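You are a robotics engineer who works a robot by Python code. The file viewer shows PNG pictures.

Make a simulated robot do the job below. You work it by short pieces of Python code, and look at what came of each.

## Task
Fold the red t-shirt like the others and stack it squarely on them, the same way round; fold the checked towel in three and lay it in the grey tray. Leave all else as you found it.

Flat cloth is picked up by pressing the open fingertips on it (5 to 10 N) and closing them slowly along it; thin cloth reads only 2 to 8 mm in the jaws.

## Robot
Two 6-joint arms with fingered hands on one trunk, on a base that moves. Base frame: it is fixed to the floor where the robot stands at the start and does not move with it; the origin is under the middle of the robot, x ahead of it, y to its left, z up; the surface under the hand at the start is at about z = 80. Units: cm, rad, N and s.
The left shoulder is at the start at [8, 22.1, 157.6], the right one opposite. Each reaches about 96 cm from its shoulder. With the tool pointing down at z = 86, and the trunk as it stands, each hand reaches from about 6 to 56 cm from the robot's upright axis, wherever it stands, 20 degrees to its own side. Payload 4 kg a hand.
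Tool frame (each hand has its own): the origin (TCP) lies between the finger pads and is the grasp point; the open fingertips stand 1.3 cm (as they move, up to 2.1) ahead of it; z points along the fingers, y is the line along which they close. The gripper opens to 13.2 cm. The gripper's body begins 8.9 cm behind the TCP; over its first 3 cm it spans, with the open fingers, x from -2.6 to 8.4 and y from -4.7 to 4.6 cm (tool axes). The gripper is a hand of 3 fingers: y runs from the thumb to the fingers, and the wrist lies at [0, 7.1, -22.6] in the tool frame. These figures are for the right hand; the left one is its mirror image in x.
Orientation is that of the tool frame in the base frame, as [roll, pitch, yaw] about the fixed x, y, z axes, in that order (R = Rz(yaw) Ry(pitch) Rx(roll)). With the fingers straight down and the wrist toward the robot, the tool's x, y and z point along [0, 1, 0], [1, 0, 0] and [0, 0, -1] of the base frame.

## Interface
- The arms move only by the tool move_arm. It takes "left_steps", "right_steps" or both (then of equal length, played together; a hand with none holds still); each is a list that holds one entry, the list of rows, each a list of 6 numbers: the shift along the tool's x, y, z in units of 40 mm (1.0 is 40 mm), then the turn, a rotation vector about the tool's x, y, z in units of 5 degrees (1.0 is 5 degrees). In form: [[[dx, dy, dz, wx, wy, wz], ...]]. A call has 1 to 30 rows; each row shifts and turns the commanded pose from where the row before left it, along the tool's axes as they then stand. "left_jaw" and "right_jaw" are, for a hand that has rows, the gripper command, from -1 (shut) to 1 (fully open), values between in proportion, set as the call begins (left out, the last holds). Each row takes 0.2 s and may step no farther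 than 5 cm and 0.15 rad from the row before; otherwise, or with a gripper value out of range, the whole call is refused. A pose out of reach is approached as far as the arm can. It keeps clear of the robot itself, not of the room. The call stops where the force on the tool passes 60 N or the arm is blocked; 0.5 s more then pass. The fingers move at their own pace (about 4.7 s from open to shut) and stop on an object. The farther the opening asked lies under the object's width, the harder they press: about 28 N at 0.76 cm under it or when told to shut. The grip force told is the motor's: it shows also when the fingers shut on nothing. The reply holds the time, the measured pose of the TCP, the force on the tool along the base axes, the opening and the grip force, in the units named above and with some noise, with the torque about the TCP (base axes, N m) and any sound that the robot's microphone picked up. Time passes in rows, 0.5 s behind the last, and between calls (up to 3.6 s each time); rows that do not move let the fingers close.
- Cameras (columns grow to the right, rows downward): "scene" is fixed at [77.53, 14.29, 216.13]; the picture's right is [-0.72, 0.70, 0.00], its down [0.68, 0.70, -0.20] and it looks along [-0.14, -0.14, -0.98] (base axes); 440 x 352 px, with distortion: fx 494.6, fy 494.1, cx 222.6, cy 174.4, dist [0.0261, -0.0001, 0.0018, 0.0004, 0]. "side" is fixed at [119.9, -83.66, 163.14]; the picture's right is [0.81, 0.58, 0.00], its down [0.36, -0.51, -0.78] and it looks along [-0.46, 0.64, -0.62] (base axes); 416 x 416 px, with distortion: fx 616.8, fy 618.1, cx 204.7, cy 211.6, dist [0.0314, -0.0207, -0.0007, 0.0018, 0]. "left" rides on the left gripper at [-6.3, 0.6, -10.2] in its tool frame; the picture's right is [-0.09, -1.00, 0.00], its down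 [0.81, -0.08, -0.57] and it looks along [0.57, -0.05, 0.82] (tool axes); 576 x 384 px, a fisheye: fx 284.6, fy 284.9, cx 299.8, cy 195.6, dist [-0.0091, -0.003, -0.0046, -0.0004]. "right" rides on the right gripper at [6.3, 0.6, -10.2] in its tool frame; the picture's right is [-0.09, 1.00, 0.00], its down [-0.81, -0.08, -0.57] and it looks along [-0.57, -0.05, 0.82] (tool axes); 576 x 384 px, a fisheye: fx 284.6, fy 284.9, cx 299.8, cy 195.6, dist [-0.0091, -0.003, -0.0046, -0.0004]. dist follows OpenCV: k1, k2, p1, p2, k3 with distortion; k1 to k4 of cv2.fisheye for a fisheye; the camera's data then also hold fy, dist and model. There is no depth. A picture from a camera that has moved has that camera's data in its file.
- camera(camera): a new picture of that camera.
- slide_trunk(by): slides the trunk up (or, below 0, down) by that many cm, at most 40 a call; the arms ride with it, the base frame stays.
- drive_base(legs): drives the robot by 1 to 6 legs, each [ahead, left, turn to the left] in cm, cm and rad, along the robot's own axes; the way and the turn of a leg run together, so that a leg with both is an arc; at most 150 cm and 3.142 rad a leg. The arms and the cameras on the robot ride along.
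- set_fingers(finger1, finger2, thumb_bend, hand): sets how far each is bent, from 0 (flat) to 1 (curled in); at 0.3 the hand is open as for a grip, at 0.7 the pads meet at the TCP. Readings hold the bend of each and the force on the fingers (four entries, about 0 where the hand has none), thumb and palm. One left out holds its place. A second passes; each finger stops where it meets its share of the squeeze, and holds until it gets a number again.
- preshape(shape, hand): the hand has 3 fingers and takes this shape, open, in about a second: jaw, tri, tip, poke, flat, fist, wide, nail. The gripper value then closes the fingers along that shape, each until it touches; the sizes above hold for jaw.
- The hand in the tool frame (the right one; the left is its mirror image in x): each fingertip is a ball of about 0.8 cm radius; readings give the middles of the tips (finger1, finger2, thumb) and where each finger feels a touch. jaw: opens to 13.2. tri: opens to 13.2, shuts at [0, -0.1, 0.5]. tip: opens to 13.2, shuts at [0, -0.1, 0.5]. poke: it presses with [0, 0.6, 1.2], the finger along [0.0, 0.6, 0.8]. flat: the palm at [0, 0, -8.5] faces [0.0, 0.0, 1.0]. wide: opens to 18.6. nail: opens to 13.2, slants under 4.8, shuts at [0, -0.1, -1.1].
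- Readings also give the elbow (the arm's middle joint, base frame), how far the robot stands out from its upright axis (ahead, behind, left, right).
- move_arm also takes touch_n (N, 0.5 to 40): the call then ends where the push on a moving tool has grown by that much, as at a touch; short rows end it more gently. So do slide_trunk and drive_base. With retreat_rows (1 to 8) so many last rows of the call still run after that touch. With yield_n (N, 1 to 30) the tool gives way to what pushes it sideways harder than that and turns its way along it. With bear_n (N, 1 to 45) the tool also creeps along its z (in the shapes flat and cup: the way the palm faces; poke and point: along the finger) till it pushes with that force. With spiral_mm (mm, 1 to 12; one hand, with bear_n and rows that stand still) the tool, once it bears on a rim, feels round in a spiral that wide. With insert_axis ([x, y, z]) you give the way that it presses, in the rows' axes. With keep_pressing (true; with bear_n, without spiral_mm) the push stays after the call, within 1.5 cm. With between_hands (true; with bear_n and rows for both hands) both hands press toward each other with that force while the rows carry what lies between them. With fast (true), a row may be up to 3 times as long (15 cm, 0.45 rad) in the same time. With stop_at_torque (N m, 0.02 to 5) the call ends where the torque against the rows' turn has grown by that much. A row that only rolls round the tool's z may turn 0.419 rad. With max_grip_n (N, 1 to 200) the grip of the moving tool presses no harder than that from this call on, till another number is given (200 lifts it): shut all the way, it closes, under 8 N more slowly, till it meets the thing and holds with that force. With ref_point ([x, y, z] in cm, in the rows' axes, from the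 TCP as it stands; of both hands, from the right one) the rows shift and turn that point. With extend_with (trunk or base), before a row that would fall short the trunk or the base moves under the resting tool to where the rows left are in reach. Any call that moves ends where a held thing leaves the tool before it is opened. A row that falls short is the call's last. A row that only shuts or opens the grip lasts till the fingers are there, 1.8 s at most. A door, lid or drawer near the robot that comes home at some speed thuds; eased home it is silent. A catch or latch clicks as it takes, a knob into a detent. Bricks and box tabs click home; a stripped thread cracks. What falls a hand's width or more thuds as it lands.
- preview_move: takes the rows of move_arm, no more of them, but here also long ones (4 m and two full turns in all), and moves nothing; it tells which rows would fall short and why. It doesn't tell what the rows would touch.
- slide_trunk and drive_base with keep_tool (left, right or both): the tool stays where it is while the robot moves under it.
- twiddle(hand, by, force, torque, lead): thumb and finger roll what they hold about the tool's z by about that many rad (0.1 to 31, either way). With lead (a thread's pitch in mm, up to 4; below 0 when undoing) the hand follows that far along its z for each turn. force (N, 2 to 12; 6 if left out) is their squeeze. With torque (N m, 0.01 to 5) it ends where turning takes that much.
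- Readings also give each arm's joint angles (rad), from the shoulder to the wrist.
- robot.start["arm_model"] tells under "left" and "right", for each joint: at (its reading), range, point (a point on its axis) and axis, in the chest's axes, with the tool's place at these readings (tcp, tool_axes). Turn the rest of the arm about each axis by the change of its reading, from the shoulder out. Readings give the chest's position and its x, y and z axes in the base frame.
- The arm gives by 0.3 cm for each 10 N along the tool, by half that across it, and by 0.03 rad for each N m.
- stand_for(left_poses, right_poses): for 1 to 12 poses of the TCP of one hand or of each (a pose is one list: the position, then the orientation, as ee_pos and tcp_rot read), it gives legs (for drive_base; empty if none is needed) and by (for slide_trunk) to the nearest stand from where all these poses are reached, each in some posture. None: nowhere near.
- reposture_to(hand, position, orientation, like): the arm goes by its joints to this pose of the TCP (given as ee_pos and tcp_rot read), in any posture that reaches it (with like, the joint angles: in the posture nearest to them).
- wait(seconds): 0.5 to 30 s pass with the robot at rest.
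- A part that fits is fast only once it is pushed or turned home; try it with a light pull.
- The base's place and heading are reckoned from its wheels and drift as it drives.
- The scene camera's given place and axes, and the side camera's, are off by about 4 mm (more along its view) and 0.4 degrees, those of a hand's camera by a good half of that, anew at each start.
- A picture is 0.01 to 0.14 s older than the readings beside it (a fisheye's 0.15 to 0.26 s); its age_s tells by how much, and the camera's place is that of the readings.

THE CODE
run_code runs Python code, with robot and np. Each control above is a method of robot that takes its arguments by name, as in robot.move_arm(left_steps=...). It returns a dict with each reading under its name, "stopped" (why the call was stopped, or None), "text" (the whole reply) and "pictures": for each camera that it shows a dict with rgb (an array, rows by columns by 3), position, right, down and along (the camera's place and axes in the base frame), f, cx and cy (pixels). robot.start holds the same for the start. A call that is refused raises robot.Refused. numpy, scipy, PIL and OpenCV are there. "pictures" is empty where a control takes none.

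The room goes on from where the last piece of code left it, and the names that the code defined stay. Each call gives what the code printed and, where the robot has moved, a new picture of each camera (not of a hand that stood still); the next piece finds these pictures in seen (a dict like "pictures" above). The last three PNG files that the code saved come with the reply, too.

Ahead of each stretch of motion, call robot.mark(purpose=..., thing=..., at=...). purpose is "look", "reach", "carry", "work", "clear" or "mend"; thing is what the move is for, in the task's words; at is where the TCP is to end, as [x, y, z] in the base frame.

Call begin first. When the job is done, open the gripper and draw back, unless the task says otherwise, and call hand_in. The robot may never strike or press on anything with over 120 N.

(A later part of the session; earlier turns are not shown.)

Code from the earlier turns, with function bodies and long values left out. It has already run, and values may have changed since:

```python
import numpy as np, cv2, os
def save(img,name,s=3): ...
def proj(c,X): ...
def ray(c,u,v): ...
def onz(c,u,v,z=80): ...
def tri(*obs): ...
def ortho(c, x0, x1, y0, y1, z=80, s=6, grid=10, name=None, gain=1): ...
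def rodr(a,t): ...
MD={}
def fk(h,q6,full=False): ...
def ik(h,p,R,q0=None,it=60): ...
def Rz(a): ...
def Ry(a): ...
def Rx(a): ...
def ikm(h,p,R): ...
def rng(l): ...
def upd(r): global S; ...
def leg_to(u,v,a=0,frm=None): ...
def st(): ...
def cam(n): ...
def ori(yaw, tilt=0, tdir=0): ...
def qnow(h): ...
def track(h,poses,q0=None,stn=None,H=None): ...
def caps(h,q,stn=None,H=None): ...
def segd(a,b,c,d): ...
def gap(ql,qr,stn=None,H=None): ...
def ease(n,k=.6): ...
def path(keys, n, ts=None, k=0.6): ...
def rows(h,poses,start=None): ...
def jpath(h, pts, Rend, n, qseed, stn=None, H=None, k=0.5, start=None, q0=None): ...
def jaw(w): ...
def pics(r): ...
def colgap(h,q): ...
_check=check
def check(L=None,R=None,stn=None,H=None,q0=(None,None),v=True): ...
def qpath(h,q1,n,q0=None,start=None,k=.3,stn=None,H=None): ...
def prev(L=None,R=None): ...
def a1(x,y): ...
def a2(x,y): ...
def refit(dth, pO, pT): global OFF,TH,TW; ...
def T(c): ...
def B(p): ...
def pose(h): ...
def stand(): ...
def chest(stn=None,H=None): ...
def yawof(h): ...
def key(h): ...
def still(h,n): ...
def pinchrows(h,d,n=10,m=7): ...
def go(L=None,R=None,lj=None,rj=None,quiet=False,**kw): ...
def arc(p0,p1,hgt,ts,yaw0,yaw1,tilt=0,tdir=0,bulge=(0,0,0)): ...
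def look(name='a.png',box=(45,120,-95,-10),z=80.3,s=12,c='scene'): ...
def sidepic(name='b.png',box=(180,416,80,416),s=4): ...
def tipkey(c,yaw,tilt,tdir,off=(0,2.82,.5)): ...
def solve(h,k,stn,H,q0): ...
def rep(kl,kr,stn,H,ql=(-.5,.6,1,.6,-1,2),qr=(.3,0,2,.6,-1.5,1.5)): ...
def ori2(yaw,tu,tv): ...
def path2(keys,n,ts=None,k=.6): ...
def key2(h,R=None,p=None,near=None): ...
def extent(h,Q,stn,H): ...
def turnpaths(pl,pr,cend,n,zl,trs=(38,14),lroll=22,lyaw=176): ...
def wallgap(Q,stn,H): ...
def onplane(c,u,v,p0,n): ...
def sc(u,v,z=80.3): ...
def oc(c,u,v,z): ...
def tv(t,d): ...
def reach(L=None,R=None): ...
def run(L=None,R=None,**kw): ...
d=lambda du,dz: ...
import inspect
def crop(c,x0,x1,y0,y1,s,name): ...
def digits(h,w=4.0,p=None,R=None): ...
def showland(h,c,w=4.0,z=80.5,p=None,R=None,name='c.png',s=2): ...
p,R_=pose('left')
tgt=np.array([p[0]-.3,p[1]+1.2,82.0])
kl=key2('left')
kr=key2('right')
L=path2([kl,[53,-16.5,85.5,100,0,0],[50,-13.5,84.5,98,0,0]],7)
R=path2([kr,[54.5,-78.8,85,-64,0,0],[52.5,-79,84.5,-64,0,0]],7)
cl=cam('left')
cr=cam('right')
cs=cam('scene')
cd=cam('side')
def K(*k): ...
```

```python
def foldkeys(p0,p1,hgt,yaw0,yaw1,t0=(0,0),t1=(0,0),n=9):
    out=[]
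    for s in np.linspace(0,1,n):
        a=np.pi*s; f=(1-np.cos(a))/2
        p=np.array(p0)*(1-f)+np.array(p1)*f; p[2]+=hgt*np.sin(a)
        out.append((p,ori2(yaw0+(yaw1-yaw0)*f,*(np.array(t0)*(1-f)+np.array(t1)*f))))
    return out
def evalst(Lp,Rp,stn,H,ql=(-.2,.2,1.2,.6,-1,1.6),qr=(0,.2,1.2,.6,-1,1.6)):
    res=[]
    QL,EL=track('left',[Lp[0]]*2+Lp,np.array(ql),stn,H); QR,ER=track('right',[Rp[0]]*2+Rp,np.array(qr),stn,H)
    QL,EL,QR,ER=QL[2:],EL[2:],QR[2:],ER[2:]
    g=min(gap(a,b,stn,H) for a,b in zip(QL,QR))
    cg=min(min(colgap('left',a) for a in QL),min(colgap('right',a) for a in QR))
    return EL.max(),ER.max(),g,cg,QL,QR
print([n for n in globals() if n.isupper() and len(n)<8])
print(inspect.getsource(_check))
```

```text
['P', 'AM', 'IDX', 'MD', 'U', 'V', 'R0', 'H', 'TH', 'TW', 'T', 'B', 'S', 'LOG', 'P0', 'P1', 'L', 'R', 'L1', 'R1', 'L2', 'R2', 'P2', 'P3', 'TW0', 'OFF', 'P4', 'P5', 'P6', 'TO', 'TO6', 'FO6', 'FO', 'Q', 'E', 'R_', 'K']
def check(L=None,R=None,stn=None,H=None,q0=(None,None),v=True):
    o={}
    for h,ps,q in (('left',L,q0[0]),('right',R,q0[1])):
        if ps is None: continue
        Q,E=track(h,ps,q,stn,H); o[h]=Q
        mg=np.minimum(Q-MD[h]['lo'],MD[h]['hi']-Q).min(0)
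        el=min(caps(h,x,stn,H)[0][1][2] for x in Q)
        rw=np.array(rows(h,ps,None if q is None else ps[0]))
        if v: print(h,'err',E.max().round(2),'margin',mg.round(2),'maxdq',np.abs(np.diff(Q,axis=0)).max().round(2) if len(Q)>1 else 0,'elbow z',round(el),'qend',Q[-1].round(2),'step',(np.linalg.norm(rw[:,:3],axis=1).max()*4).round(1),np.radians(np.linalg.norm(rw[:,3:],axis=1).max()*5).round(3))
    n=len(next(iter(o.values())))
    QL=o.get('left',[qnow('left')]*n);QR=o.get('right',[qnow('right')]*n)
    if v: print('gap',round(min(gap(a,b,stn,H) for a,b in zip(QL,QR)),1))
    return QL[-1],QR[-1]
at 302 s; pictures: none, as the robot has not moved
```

```python
import itertools,time
def marg(h,Q): return np.minimum(Q-MD[h]['lo'],MD[h]['hi']-Q).min()
t0=time.time(); out=[]
for hd,us,vs,Hh in itertools.product((20,30,40),(24,29,33),(-68,-76,-84),(135,143)):
    stn=(us,vs,np.radians(hd))
    Lp=foldkeys([55.7,-83.7,81.6],[57.5,-40,83],15,100,110)
    Rp=foldkeys([107,-73.3,81.6],[107.8,-55,82.5],8,-95,-95,(8,0),(8,0))
    eL,eR,g,cg,QL,QR=evalst(Lp,Rp,stn,Hh)
    out.append((hd,us,vs,Hh,round(eL,1),round(eR,1),round(g,1),round(cg,1),round(marg('left',QL),2),round(marg('right',QR),2)))
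print(time.time()-t0)
for o in out:
    if o[4]<1 and o[5]<1: print(o)
print(sorted(out,key=lambda o:o[4]+o[5])[:8])
```

```text
4.523268699645996
(20, 29, -68, 135, np.float64(0.0), np.float64(0.0), np.float64(1.4), np.float64(7.3), np.float64(0.02), np.float64(0.49))
(20, 33, -68, 135, np.float64(0.4), np.float64(0.0), np.float64(1.4), np.float64(4.4), np.float64(0.0), np.float64(0.48))
(20, 33, -68, 143, np.float64(0.0), np.float64(0.0), np.float64(4.5), np.float64(3.9), np.float64(0.15), np.float64(0.36))
(30, 24, -68, 135, np.float64(0.0), np.float64(0.0), np.float64(0.1), np.float64(10.9), np.float64(0.05), np.float64(0.2))
(30, 29, -68, 135, np.float64(0.0), np.float64(0.0), np.float64(-0.1), np.float64(10.5), np.float64(0.02), np.float64(0.46))
(30, 29, -68, 143, np.float64(0.0), np.float64(0.0), np.float64(3.7), np.float64(10.1), np.float64(0.22), np.float64(0.36))
(30, 33, -68, 135, np.float64(0.0), np.float64(0.0), np.float64(0.1), np.float64(8.1), np.float64(0.01), np.float64(0.41))
(30, 33, -68, 143, np.float64(0.0), np.float64(0.0), np.float64(2.9), np.float64(7.6), np.float64(0.21), np.float64(0.58))
(30, 33, -76, 143, np.float64(0.0), np.float64(0.0), np.float64(6.8), np.float64(8.8), np.float64(0.03), np.float64(0.44))
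(40, 24, -68, 135, np.float64(0.0), np.float64(0.0), np.float64(-1.7), np.float64(10.3), np.float64(0.06), np.float64(0.46))
(40, 24, -68, 143, np.float64(0.0), np.float64(0.9), np.float64(2.2), np.float64(10.3), np.float64(0.23), np.float64(0.06))
(40, 24, -76, 135, np.float64(0.8), np.float64(0.0), np.float64(1.6), np.float64(11.1), np.float64(0.0), np.float64(0.4))
(40, 29, -68, 135, np.float64(0.0), np.float64(0.0), np.float64(-1.5), np.float64(9.9), np.float64(0.03), np.float64(0.39))
(40, 29, -68, 143, np.float64(0.0), np.float64(0.0), np.float64(2.0), np.float64(9.9), np.float64(0.21), np.float64(0.56))
(40, 29, -76, 143, np.float64(0.0), np.float64(0.0), np.float64(5.1), np.float64(10.8), np.float64(0.08), np.float64(0.44))
(40, 33, -68, 135, np.float64(0.0), np.float64(0.0), np.float64(-1.0), np.float64(9.4), np.float64(0.0), np.float64(0.35))
(40, 33, -68, 143, np.float64(0.0), np.float64(0.0), np.float64(1.3), np.float64(9.4), np.float64(0.19), np.float64(0.52))
(40, 33, -76, 143, np.float64(0.0), np.float64(0.0), np.float64(4.9), np.float64(10.5), np.float64(0.05), np.float64(0.62))
[(20, 29, -68, 135, np.float64(0.0), np.float64(0.0), np.float64(1.4), np.float64(7.3), np.float64(0.02), np.float64(0.49)), (20, 33, -68, 143, np.float64(0.0), np.float64(0.0), np.float64(4.5), np.float64(3.9), np.float64(0.15), np.float64(0.36)), (30, 24, -68, 135, np.float64(0.0), np.float64(0.0), np.float64(0.1), np.float64(10.9), np.float64(0.05), np.float64(0.2)), (30, 29, -68, 135, np.float64(0.0), np.float64(0.0), np.float64(-0.1), np.float64(10.5), np.float64(0.02), np.float64(0.46)), (30, 29, -68, 143, np.float64(0.0), np.float64(0.0), np.float64(3.7), np.float64(10.1), np.float64(0.22), np.float64(0.36)), (30, 33, -68, 135, np.float64(0.0), np.float64(0.0), np.float64(0.1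), np.float64(8.1), np.float64(0.01), np.float64(0.41)), (30, 33, -68, 143, np.float64(0.0), np.float64(0.0), np.float64(2.9), np.float64(7.6), np.float64(0.21), np.float64(0.58)), (30, 33, -76, 143, np.float64(0.0), np.float64(0.0), np.float64(6.8), np.float64(8.8), np.float64(0.03), np.float64(0.44))]
at 302 s; pictures: none, as the robot has not moved
```

```python
for us,Hh,tl in itertools.product((31,33),(138,142),(5,12)):
    stn=(us,-50,0)
    Lp=[K(95.5,-28.8,81.6,95,0,0),K(101,-28,90,95,tl/2,0),K(108,-27.7,82,95,tl,0)]
    Rp=[K(94,-68,81.6,-95,0,0),K(100,-72,90,-95,tl/2,0),K(107,-73.3,82,-95,tl,0)]
    eL,eR,g,cg,QL,QR=evalst(Lp,Rp,stn,Hh)
    print(us,Hh,tl,round(eL,1),round(eR,1),round(g,1),round(cg,1),round(marg('left',QL),2),round(marg('right',QR),2),QL[-1].round(2))
```

```text
31 138 5 2.1 1.6 30.0 17.9 0.34 0.31 [ 0.1   0.88  0.45  0.73 -1.29  1.33]
31 138 12 0.3 0.0 30.0 17.9 0.18 0.34 [ 0.11  0.97  0.21  0.81 -1.14  1.14]
31 142 5 3.9 3.1 30.0 18.1 0.3 0.36 [ 0.1   0.89  0.33  0.73 -1.2   1.26]
31 142 12 2.1 1.6 30.0 18.1 0.38 0.32 [ 0.11  0.82  0.42  0.78 -1.15  1.18]
33 138 5 0.6 0.0 30.0 17.3 0.11 0.18 [ 0.11  1.02  0.14  0.77 -1.2   1.21]
33 138 12 0.0 0.0 30.0 17.3 0.32 0.3 [ 0.12  0.78  0.6   0.76 -1.29  1.28]
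33 142 5 2.2 1.8 30.0 17.4 0.38 0.0 [ 0.11  0.81  0.46  0.74 -1.24  1.28]
33 142 12 0.5 0.0 30.0 17.4 0.14 0.27 [ 0.11  0.93  0.17  0.84 -1.08  1.07]
at 302 s; pictures: none, as the robot has not moved
```

```python
kl=key2('left'); kr=key2('right')
L=path2([kl,[49.6,-13.0,82.2,98,0,0]],4); R=path2([kr,[52.3,-79.2,82.9,-64,0,0]],4)
robot.mark(purpose='clear',thing='red t-shirt',at=B([49.6,-13,82.2]))
run(L,R,quiet=True)
kl=key2('left'); kr=key2('right')
L=still('left',4)+path2([kl,[50.5,-13,87,98,0,0],[64,-17,100,96,0,0],[78,-20.4,107.6,95,4,0]],18)
R=still('right',4)+path2([kr,[53,-79.2,87.5,-68,0,0],[64,-71,100,-84,0,0],[76,-60.5,107.6,-95,4,0]],18)
check(L,R); prev(L,R)
```

```text
left err 0.01 margin [1.35 0.95 1.09 2.22 0.44 1.9 ] maxdq 0.03 elbow z 120 qend [ 0.52 -0.18  1.4   0.64 -1.53  1.06] step 0.7 0.002
right err 0.01 margin [1.26 1.21 1.12 2.52 0.12 2.48] maxdq 0.03 elbow z 120 qend [ 0.61  0.08  1.15  0.33 -1.85  0.5 ] step 0.5 0.002
gap 32.1
column [np.float64(8.0), np.float64(13.7)]
left err 0.02 margin [1.35 0.94 0.84 2.14 0.2  1.32] maxdq 0.07 elbow z 120 qend [ 0.12  0.39  1.45  0.72 -1.75  1.68] step 3.3 0.012
right err 0.54 margin [1.25 1.17 0.94 2.13 0.   1.26] maxdq 0.12 elbow z 120 qend [ 0.07  0.33  1.55  0.71 -1.74  1.74] step 3.3 0.045
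gap 30.9
column [np.float64(7.6), np.float64(13.2)]
['right hand would fall short: row 10 (row 10: joint 5 at its end (1 is at the shoulder); short by 2.7 cm and 0.035 rad; another posture of the arm reaches the last pose; with extend_with the robot looks for a place from which the rows are in reach)']
at 304 s; pictures: scene, right, left, side
```

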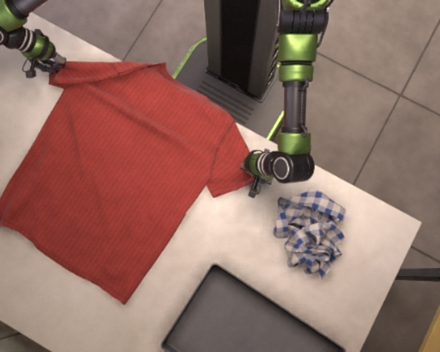

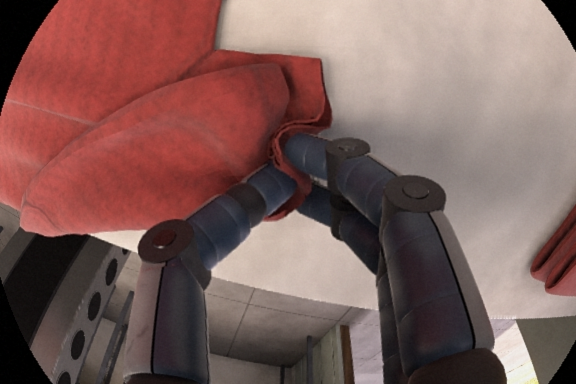

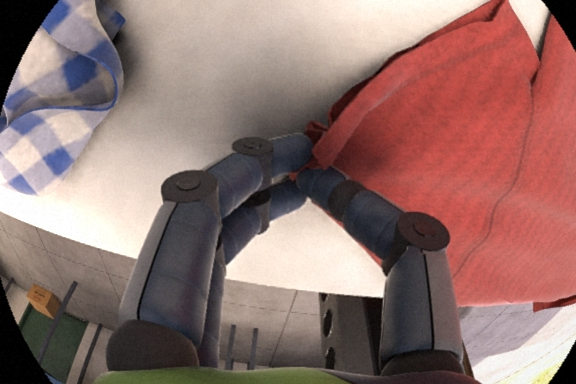

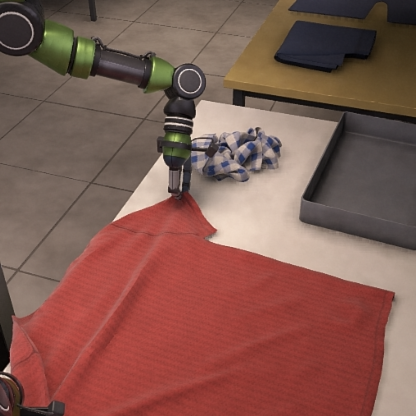

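```python
R=still('right',5)+path2([kr,[53,-79.2,87.5,-76,3,-3],[64,-71,100,-92,7,-4],[76,-60.5,107.6,-95,4,0]],18)
L=still('left',5)+path2([kl,[50.5,-13,87,98,0,0],[64,-17,100,96,3,0],[78,-20.4,107.6,95,4,0]],18)
robot.mark(purpose='reach',thing='red t-shirt',at=B([95.5,-28.8,82]))
run(L,R,lj=jaw(4.6),rj=jaw(4.6))
look('a.png',(25,110,-95,-5),80.5,11)
```

```text
left err 0.02 margin [1.35 0.94 0.82 2.14 0.23 1.33] maxdq 0.06 elbow z 120 qend [ 0.13  0.39  1.45  0.72 -1.75  1.68] step 3.3 0.013
right err 0.01 margin [1.24 1.09 0.82 2.15 0.13 1.26] maxdq 0.13 elbow z 120 qend [ 0.07  0.33  1.55  0.71 -1.74  1.74] step 3.7 0.063
gap 30.9
column [np.float64(7.6), np.float64(12.2)]
t 311.4 stopped None stand [ 16.926 -41.635   0.006] H 157.55
left [ 77.97 -20.4  107.58] y [-0.08  1.   -0.01] z [ 0.06 -0.   -1.  ] F [ 0.1 -0.6  0. ] w 4.6 g 0.0 q [ 0.12  0.38  1.48  0.72 -1.77  1.69]
right [ 75.89 -60.47 107.69] y [-0.09 -1.   -0.  ] z [ 0.07 -0.01 -1.  ] F [ 0.3  0.1 -0.2] w 4.72 g 0.0 q [ 0.07  0.3   1.59  0.71 -1.75  1.75]
at 311 s; pictures: scene, right, left, side, a.png
```

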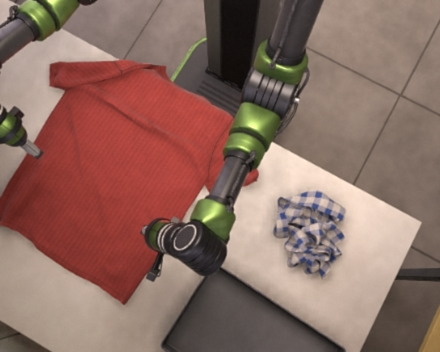

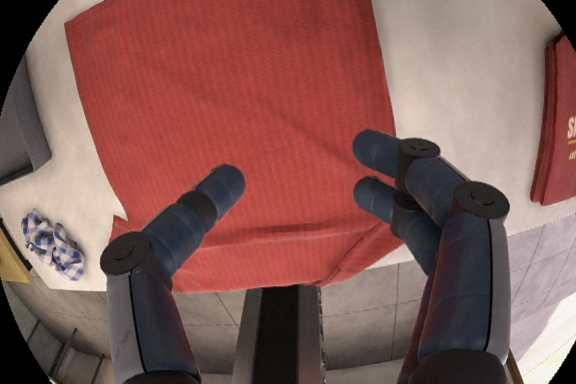

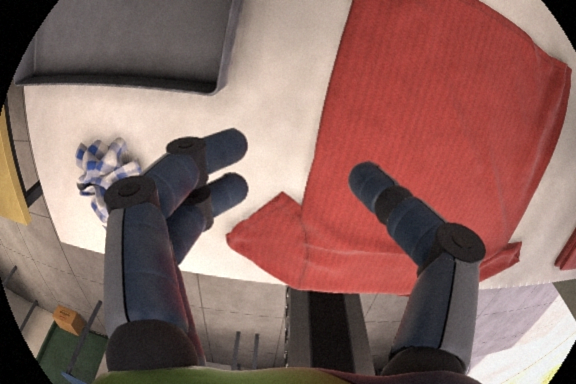

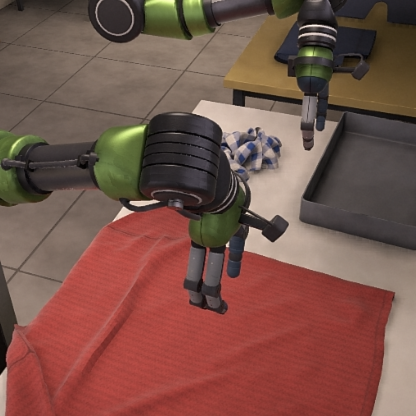

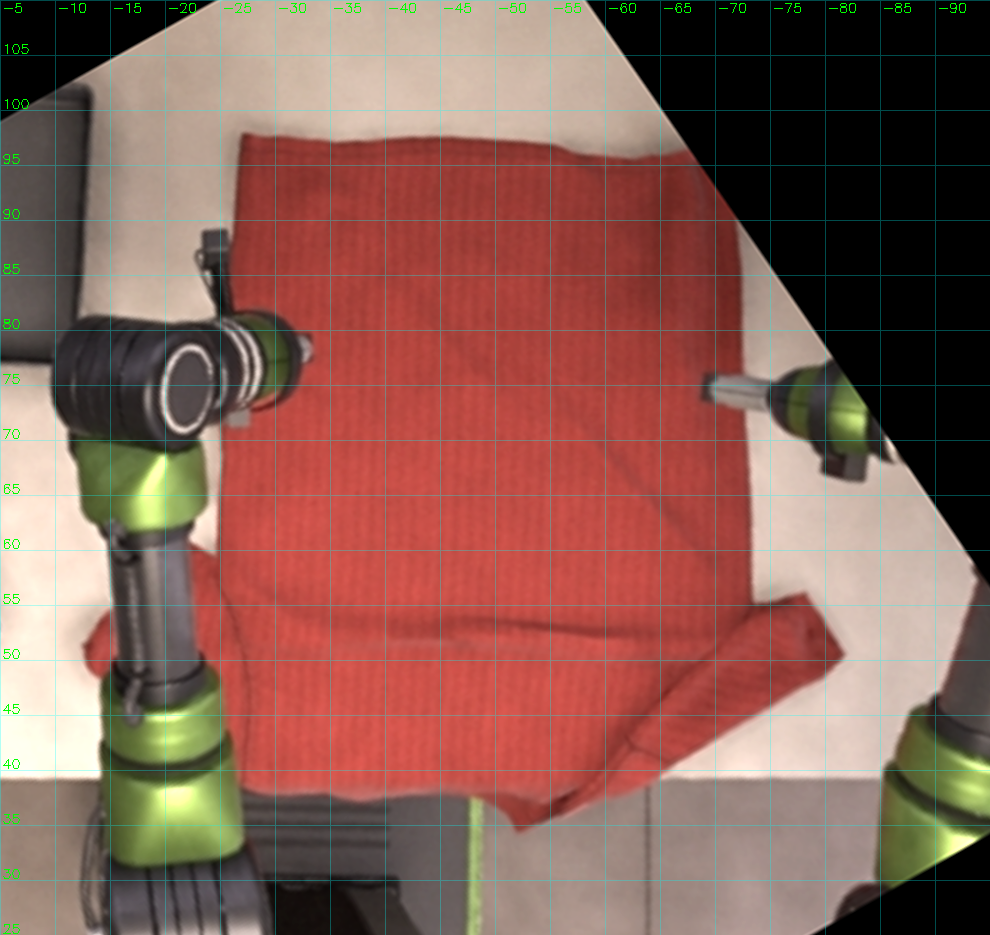

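```python
r=upd(robot.drive_base(legs=[leg_to(33,-50,0)])); print(r['stopped'])
r=upd(robot.slide_trunk(by=-17.5)); st()
cr=cam('right'); cl=cam('left')
save(cr['rgb'],'a.png',2); save(cl['rgb'],'b.png',2)
ortho(cr,80,105,-82,-55,80.8,35,5,'c.png')
```

```text
None
t 316.7 stopped None stand [ 33.14  -50.324  -0.005] H 140.05
left [ 94.16 -29.24  90.17] y [-0.08  1.   -0.01] z [ 0.07 -0.   -1.  ] F [ 0.1 -0.2 -0.3] w 4.6 g 0.1 q [ 0.13  0.38  1.49  0.72 -1.77  1.69]
right [ 91.85 -69.35  90.24] y [-0.09 -1.    0.  ] z [ 0.07 -0.01 -1.  ] F [0.1 0.5 0.9] w 4.72 g 0.0 q [ 0.07  0.3   1.59  0.71 -1.75  1.75]
at 317 s; pictures: scene, right, left, side, a.png, b.png, c.png
```

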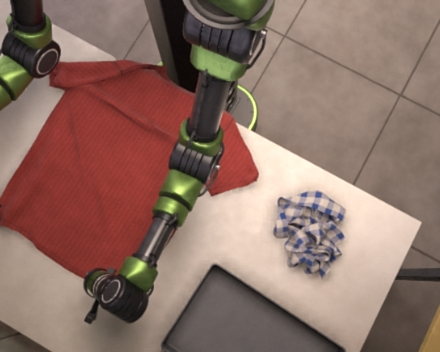

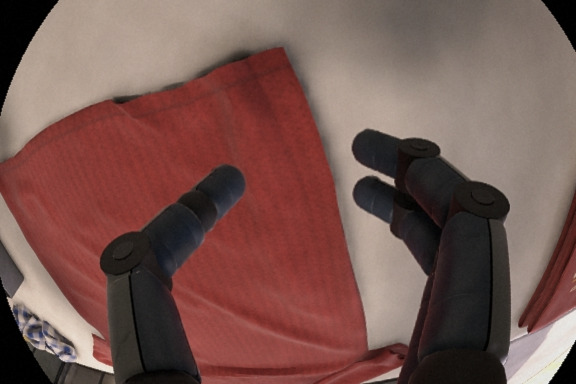

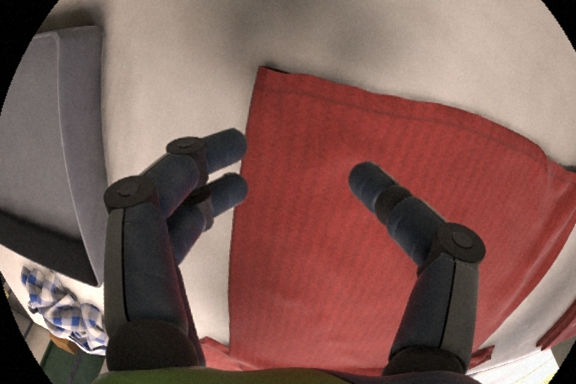

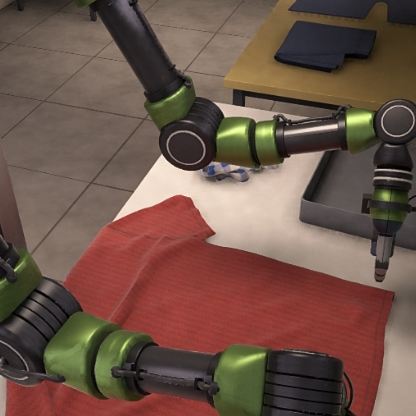

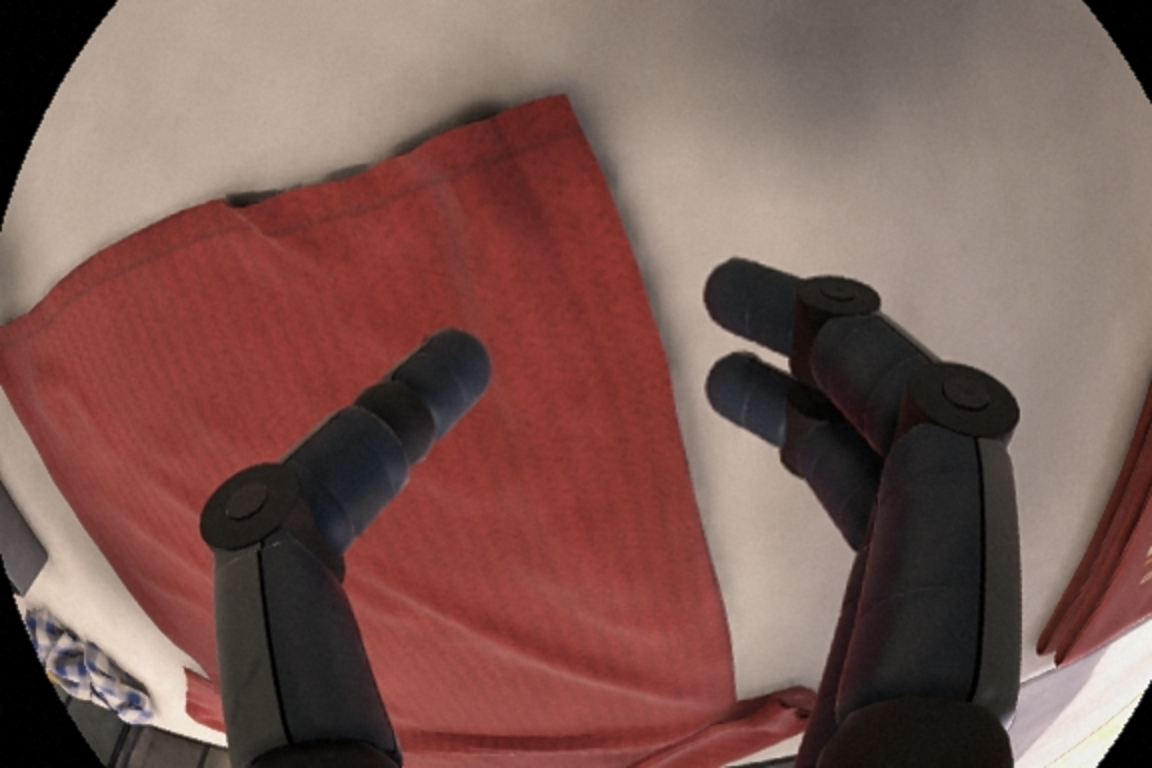

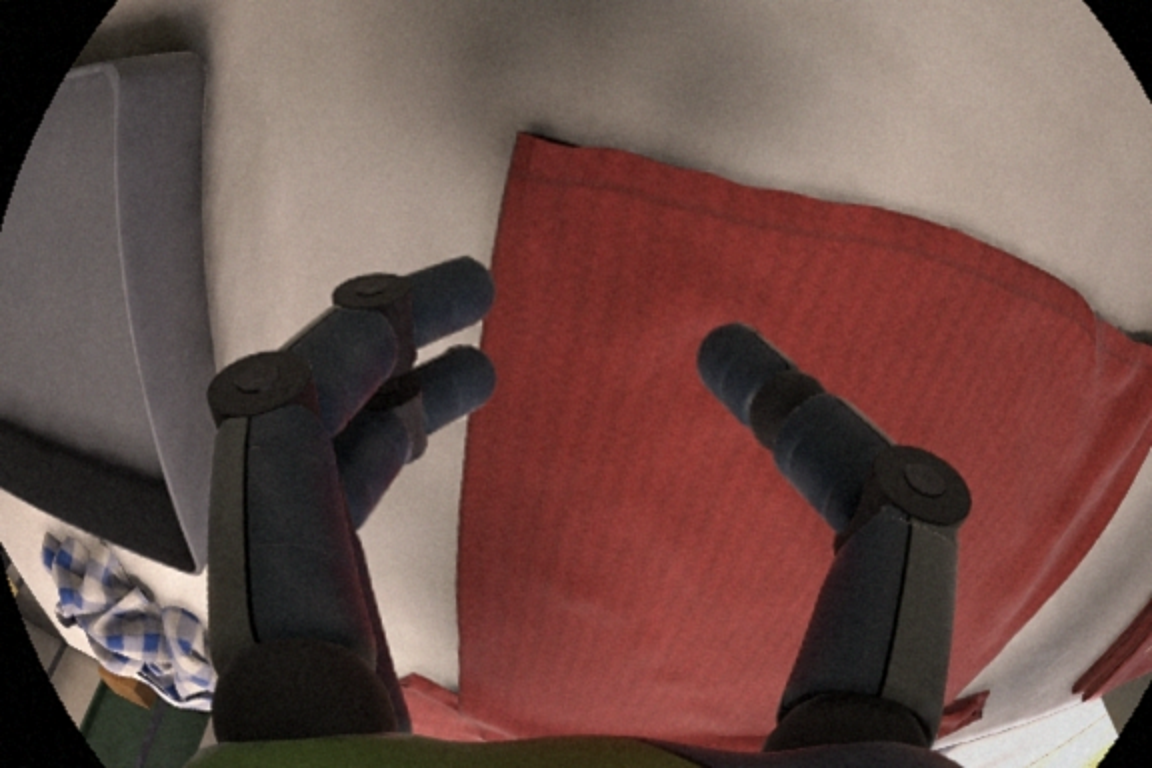

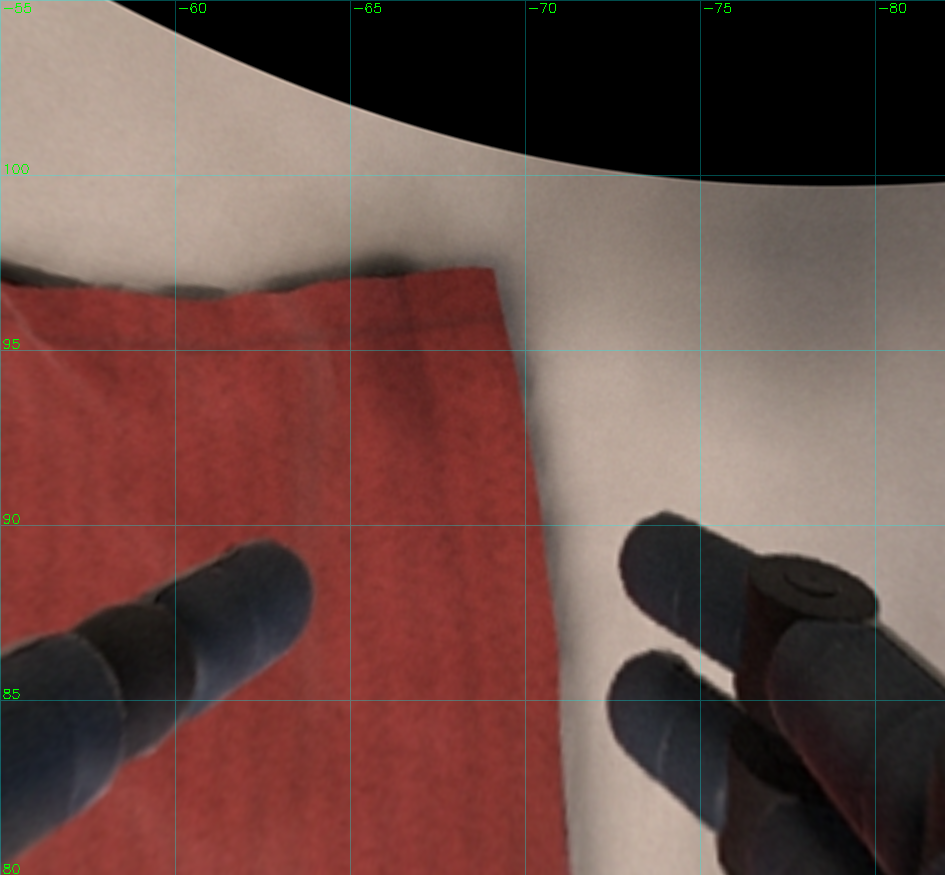

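```python
print('L cam corner',onz(cl,259.5,66,80.7),' tray corner',onz(cl,100,285,86))
kl=key2('left'); kr=key2('right')
L=path2([kl,[96.0,-27.2,84.5,95,3,0]],6); R=path2([kr,[96.5,-69,85.0,-95,3,0]],6)
run(L,R)
cr=cam('right'); cl=cam('left'); cs=cam('scene')
crop(cr,0,420,0,260,3,'a.png'); showland('left',cl,4.6,80.6,name='b.png')
look('c.png',(80,115,-80,-15),80.6,18)
```

```text
L cam corner [ 97.62259771 -25.97219626  80.7       ]  tray corner [ 77.35486608 -11.77617495  86.        ]
left err 0.01 margin [1.71 1.54 1.13 2.14 0.26 1.34] maxdq 0.06 elbow z 107 qend [ 0.16  0.44  1.21  0.71 -1.64  1.54] step 1.4 0.003
right err 0.0 margin [1.8  1.48 1.03 2.16 0.28 1.27] maxdq 0.08 elbow z 106 qend [ 0.06  0.45  1.22  0.7  -1.59  1.62] step 1.5 0.005
gap 31.1
column [np.float64(17.4), np.float64(16.6)]
t 318.5 stopped None stand [ 33.14  -50.324  -0.005] H 140.04
left [ 96.02 -27.21  84.43] y [-0.08  1.    0.  ] z [ 0.05  0.01 -1.  ] F [ 0.  -0.6  0.3] w 4.6 g 0.0 q [ 0.16  0.43  1.24  0.7  -1.65  1.55]
right [ 96.54 -69.    84.95] y [-0.09 -1.   -0.01] z [ 0.05  0.   -1.  ] F [-0.2  0.3  0.8] w 4.72 g 0.0 q [ 0.06  0.44  1.24  0.7  -1.6   1.62]
at 319 s; pictures: scene, right, left, side, a.png, b.png, c.png
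```

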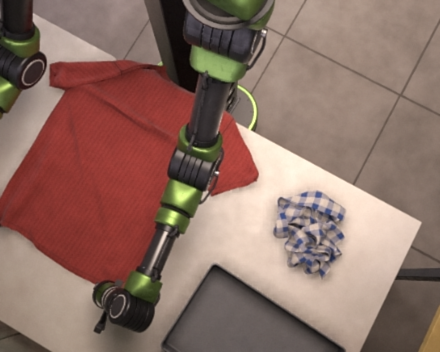

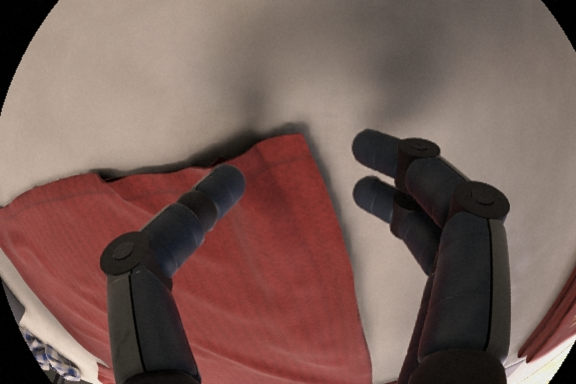

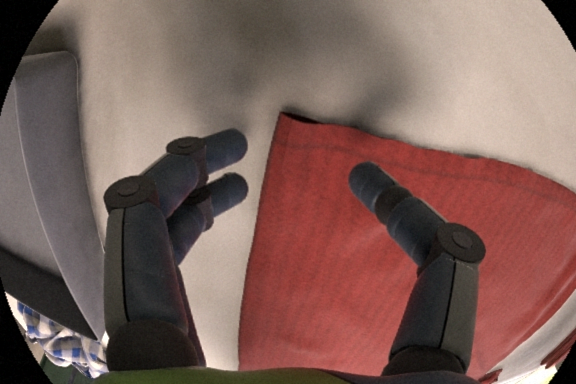

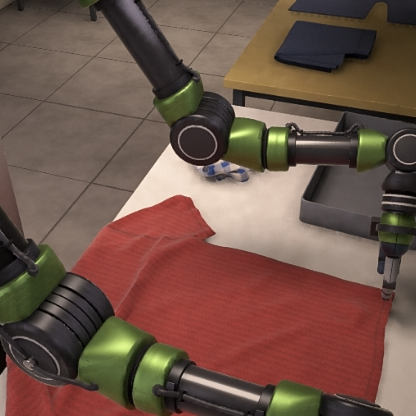

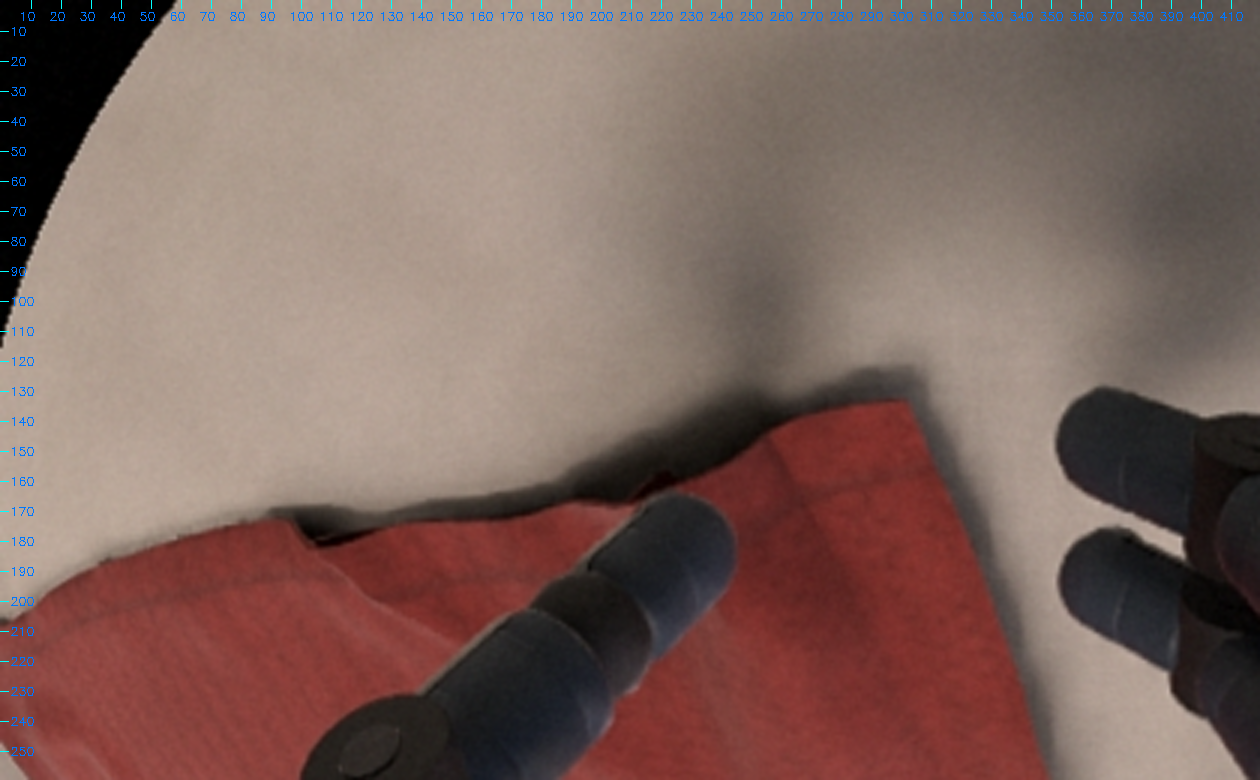

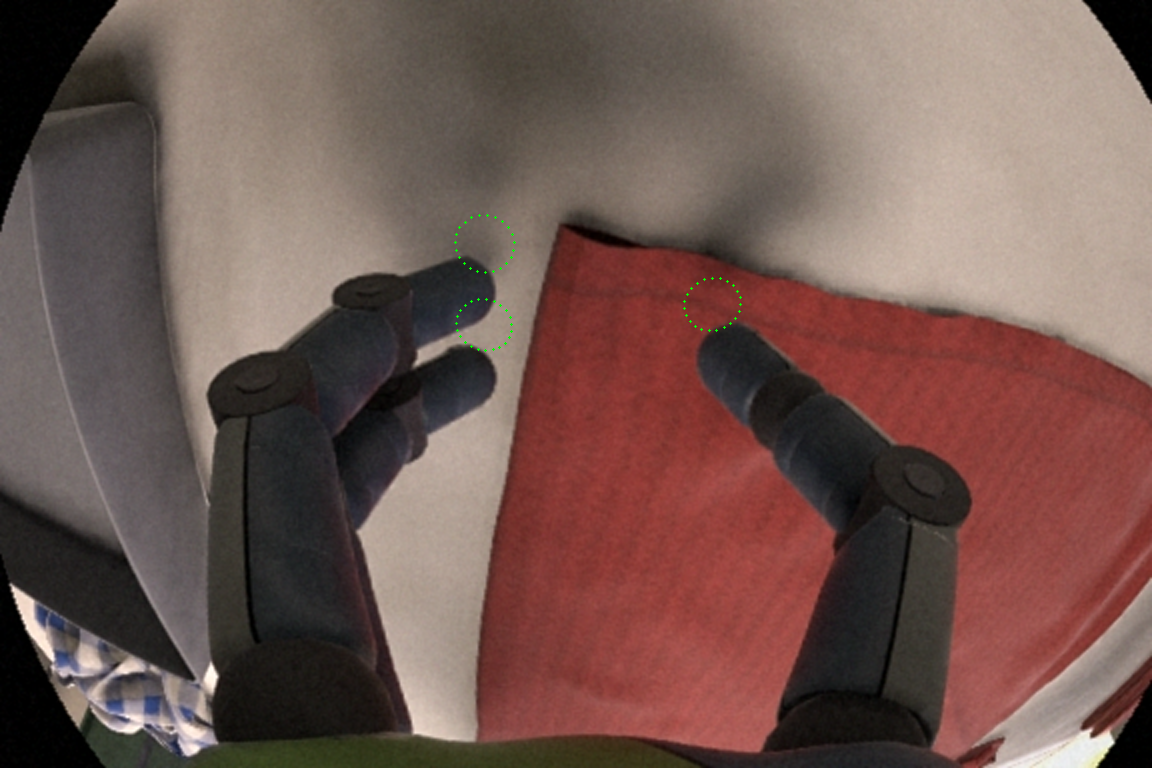

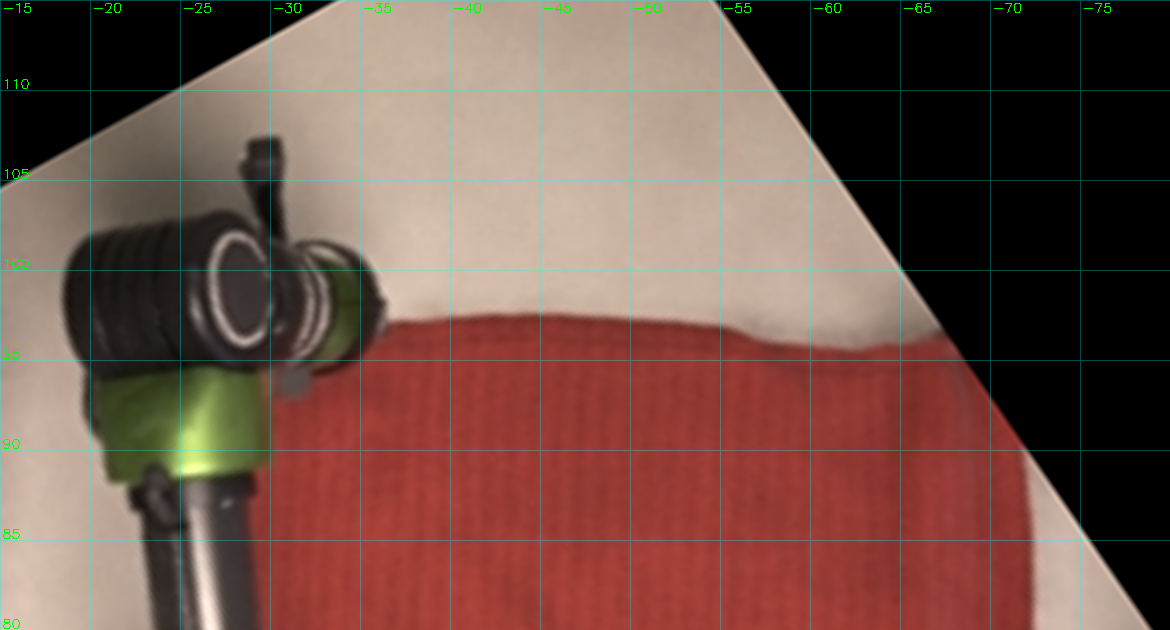

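```python
kl=key2('left'); kr=key2('right')
L=path2([kl,[95.45,-25.5,82.0,95,0,0]],4); R=path2([kr,[95.0,-69.8,82.2,-95,0,0]],4)
run(L,R,quiet=True)
go(still('left',3),still('right',3),bear_n=6)
go(pinchrows('left',-1.9),pinchrows('right',-1.9),lj=-1,rj=-1,bear_n=6)
cr=cam('right'); cl=cam('left'); save(cr['rgb'],'a.png',2); save(cl['rgb'],'b.png',2)
```

```text
left err 0.01 margin [1.68 1.6  1.05 2.16 0.37 1.47] maxdq 0.04 elbow z 108 qend [ 0.19  0.48  1.09  0.7  -1.63  1.5 ] step 0.9 0.017
right err 0.01 margin [1.79 1.6  1.11 2.16 0.42 1.39] maxdq 0.02 elbow z 108 qend [ 0.08  0.44  1.15  0.7  -1.58  1.59] step 1.0 0.016
gap 32.2
column [np.float64(18.1), np.float64(17.9)]
t 321.2 stopped None stand [ 33.14  -50.324  -0.005] H 140.06
left [ 95.47 -25.55  81.52] y [-0.09  1.   -0.01] z [ 0.   -0.01 -1.  ] F [ 0.1 -0.6  3.1] w 4.6 g 0.0 q [ 0.19  0.46  1.1   0.7  -1.62  1.49]
right [ 94.99 -69.79  81.7 ] y [-0.09 -1.   -0.  ] z [ 0.  0. -1.] F [0.5 0.3 2.7] w 4.72 g 0.0 q [ 0.08  0.43  1.16  0.7  -1.58  1.58]
t 323.8 stopped None stand [ 33.14  -50.324  -0.005] H 140.04
left [ 95.62 -27.46  81.54] y [-0.09  1.   -0.01] z [ 0.   -0.01 -1.  ] F [-0.4 -0.7  3.2] w 0.0 g 28.1 q [ 0.15  0.46  1.11  0.7  -1.6   1.52]
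right [ 95.22 -67.88  81.75] y [-0.09 -1.   -0.  ] z [ 0.  0. -1.] F [-0.3  1.   6.4] w 0.0 g 27.9 q [ 0.04  0.44  1.15  0.7  -1.55  1.61]
at 324 s; pictures: scene, right, left, side, a.png, b.png
```

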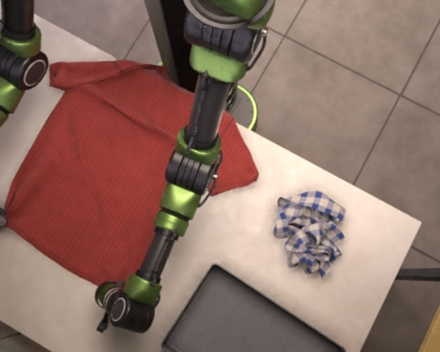

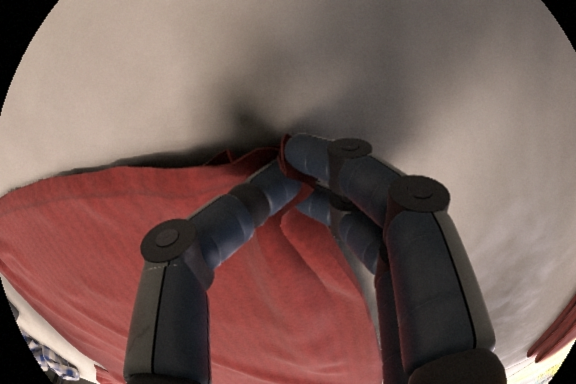

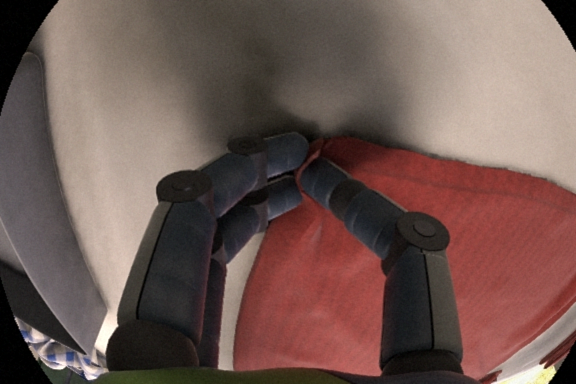

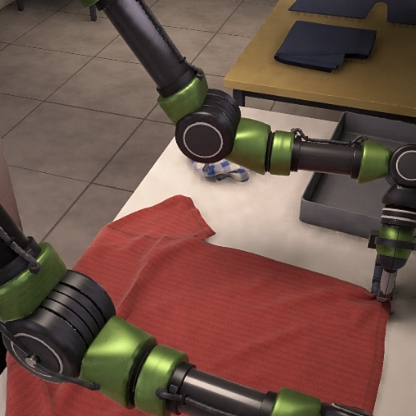

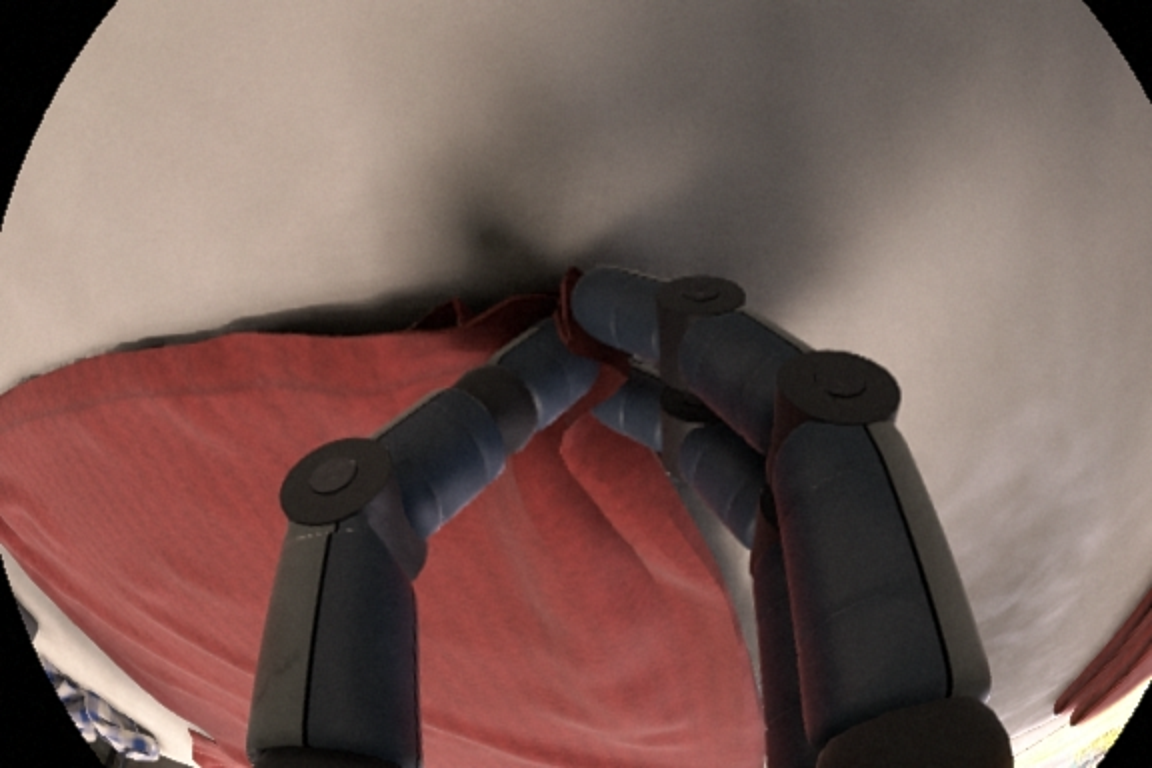

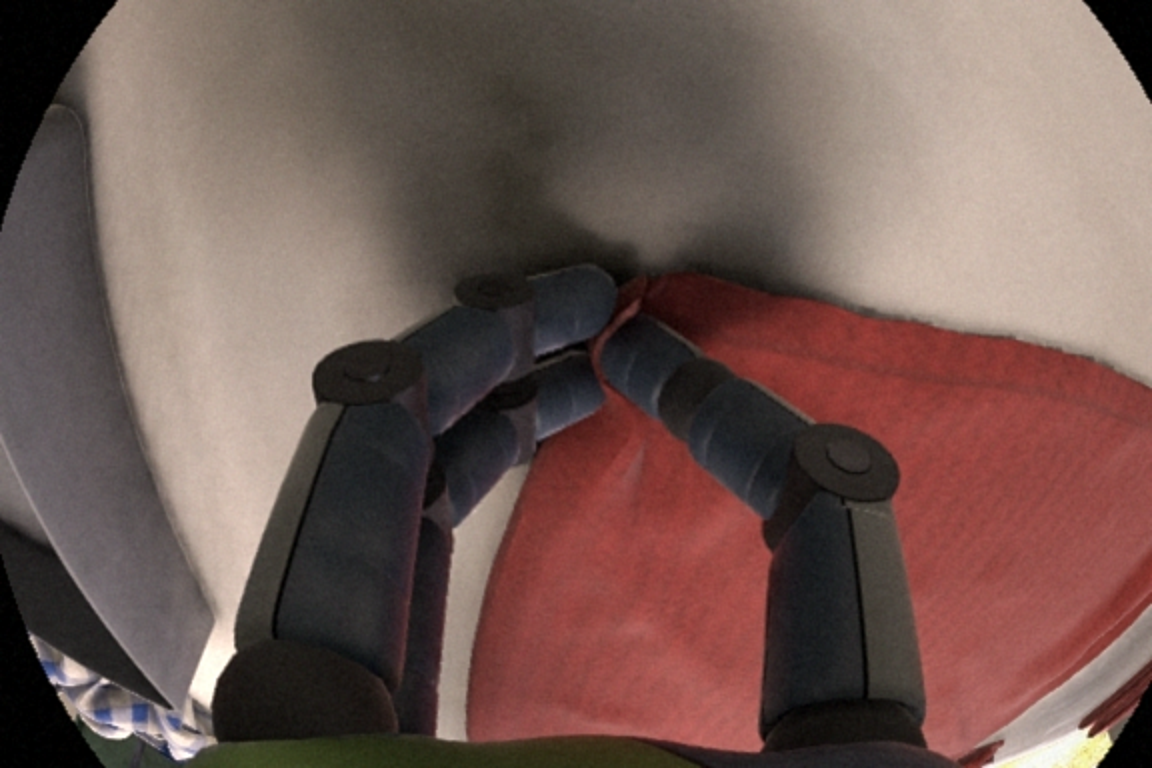

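```python
kl=key2('left'); kr=key2('right')
L=path2([kl,[97,-27.2,88,95,2,0],[103,-26.9,89,95,8,0],[108,-26.8,82.4,95,12,0]],16)
R=path2([kr,[96.6,-68,88,-95,2,0],[102.6,-68,89,-95,8,0],[107.6,-68,82.8,-95,12,0]],16)
robot.mark(purpose='work',thing='red t-shirt',at=B([108,-26.8,82.4]))
run(L,R)
cr=cam('right'); save(cr['rgb'],'b.png',2)
look('a.png',(30,120,-95,-5),80.5,11)
sidepic('c.png',(150,416,0,416),3)
```

```text
left err 0.02 margin [1.71 1.27 0.29 2.07 0.3  1.4 ] maxdq 0.17 elbow z 108 qend [ 0.14  0.9   0.32  0.8  -1.19  1.15] step 2.1 0.036
right err 0.02 margin [1.83 1.37 0.5  2.1  0.36 1.31] maxdq 0.1 elbow z 108 qend [ 0.04  0.79  0.53  0.77 -1.21  1.3 ] step 2.0 0.035
gap 31.3
column [np.float64(18.3), np.float64(17.8)]
t 328.2 stopped None stand [ 33.14  -50.324  -0.005] H 140.04
left [108.19 -26.79  82.03] y [-0.08  1.   -0.02] z [ 0.2  -0.   -0.98] F [-0.2 -0.6  0.2] w 0.0 g 28.4 q [ 0.14  0.87  0.38  0.78 -1.22  1.17]
right [107.56 -68.05  82.41] y [-0.08 -1.   -0.02] z [ 0.2  -0.   -0.98] F [ 0.4 -0.1  0.8] w 0.0 g 27.9 q [ 0.04  0.76  0.6   0.76 -1.23  1.32]
at 328 s; pictures: scene, right, left, side, b.png, a.png, c.png
```

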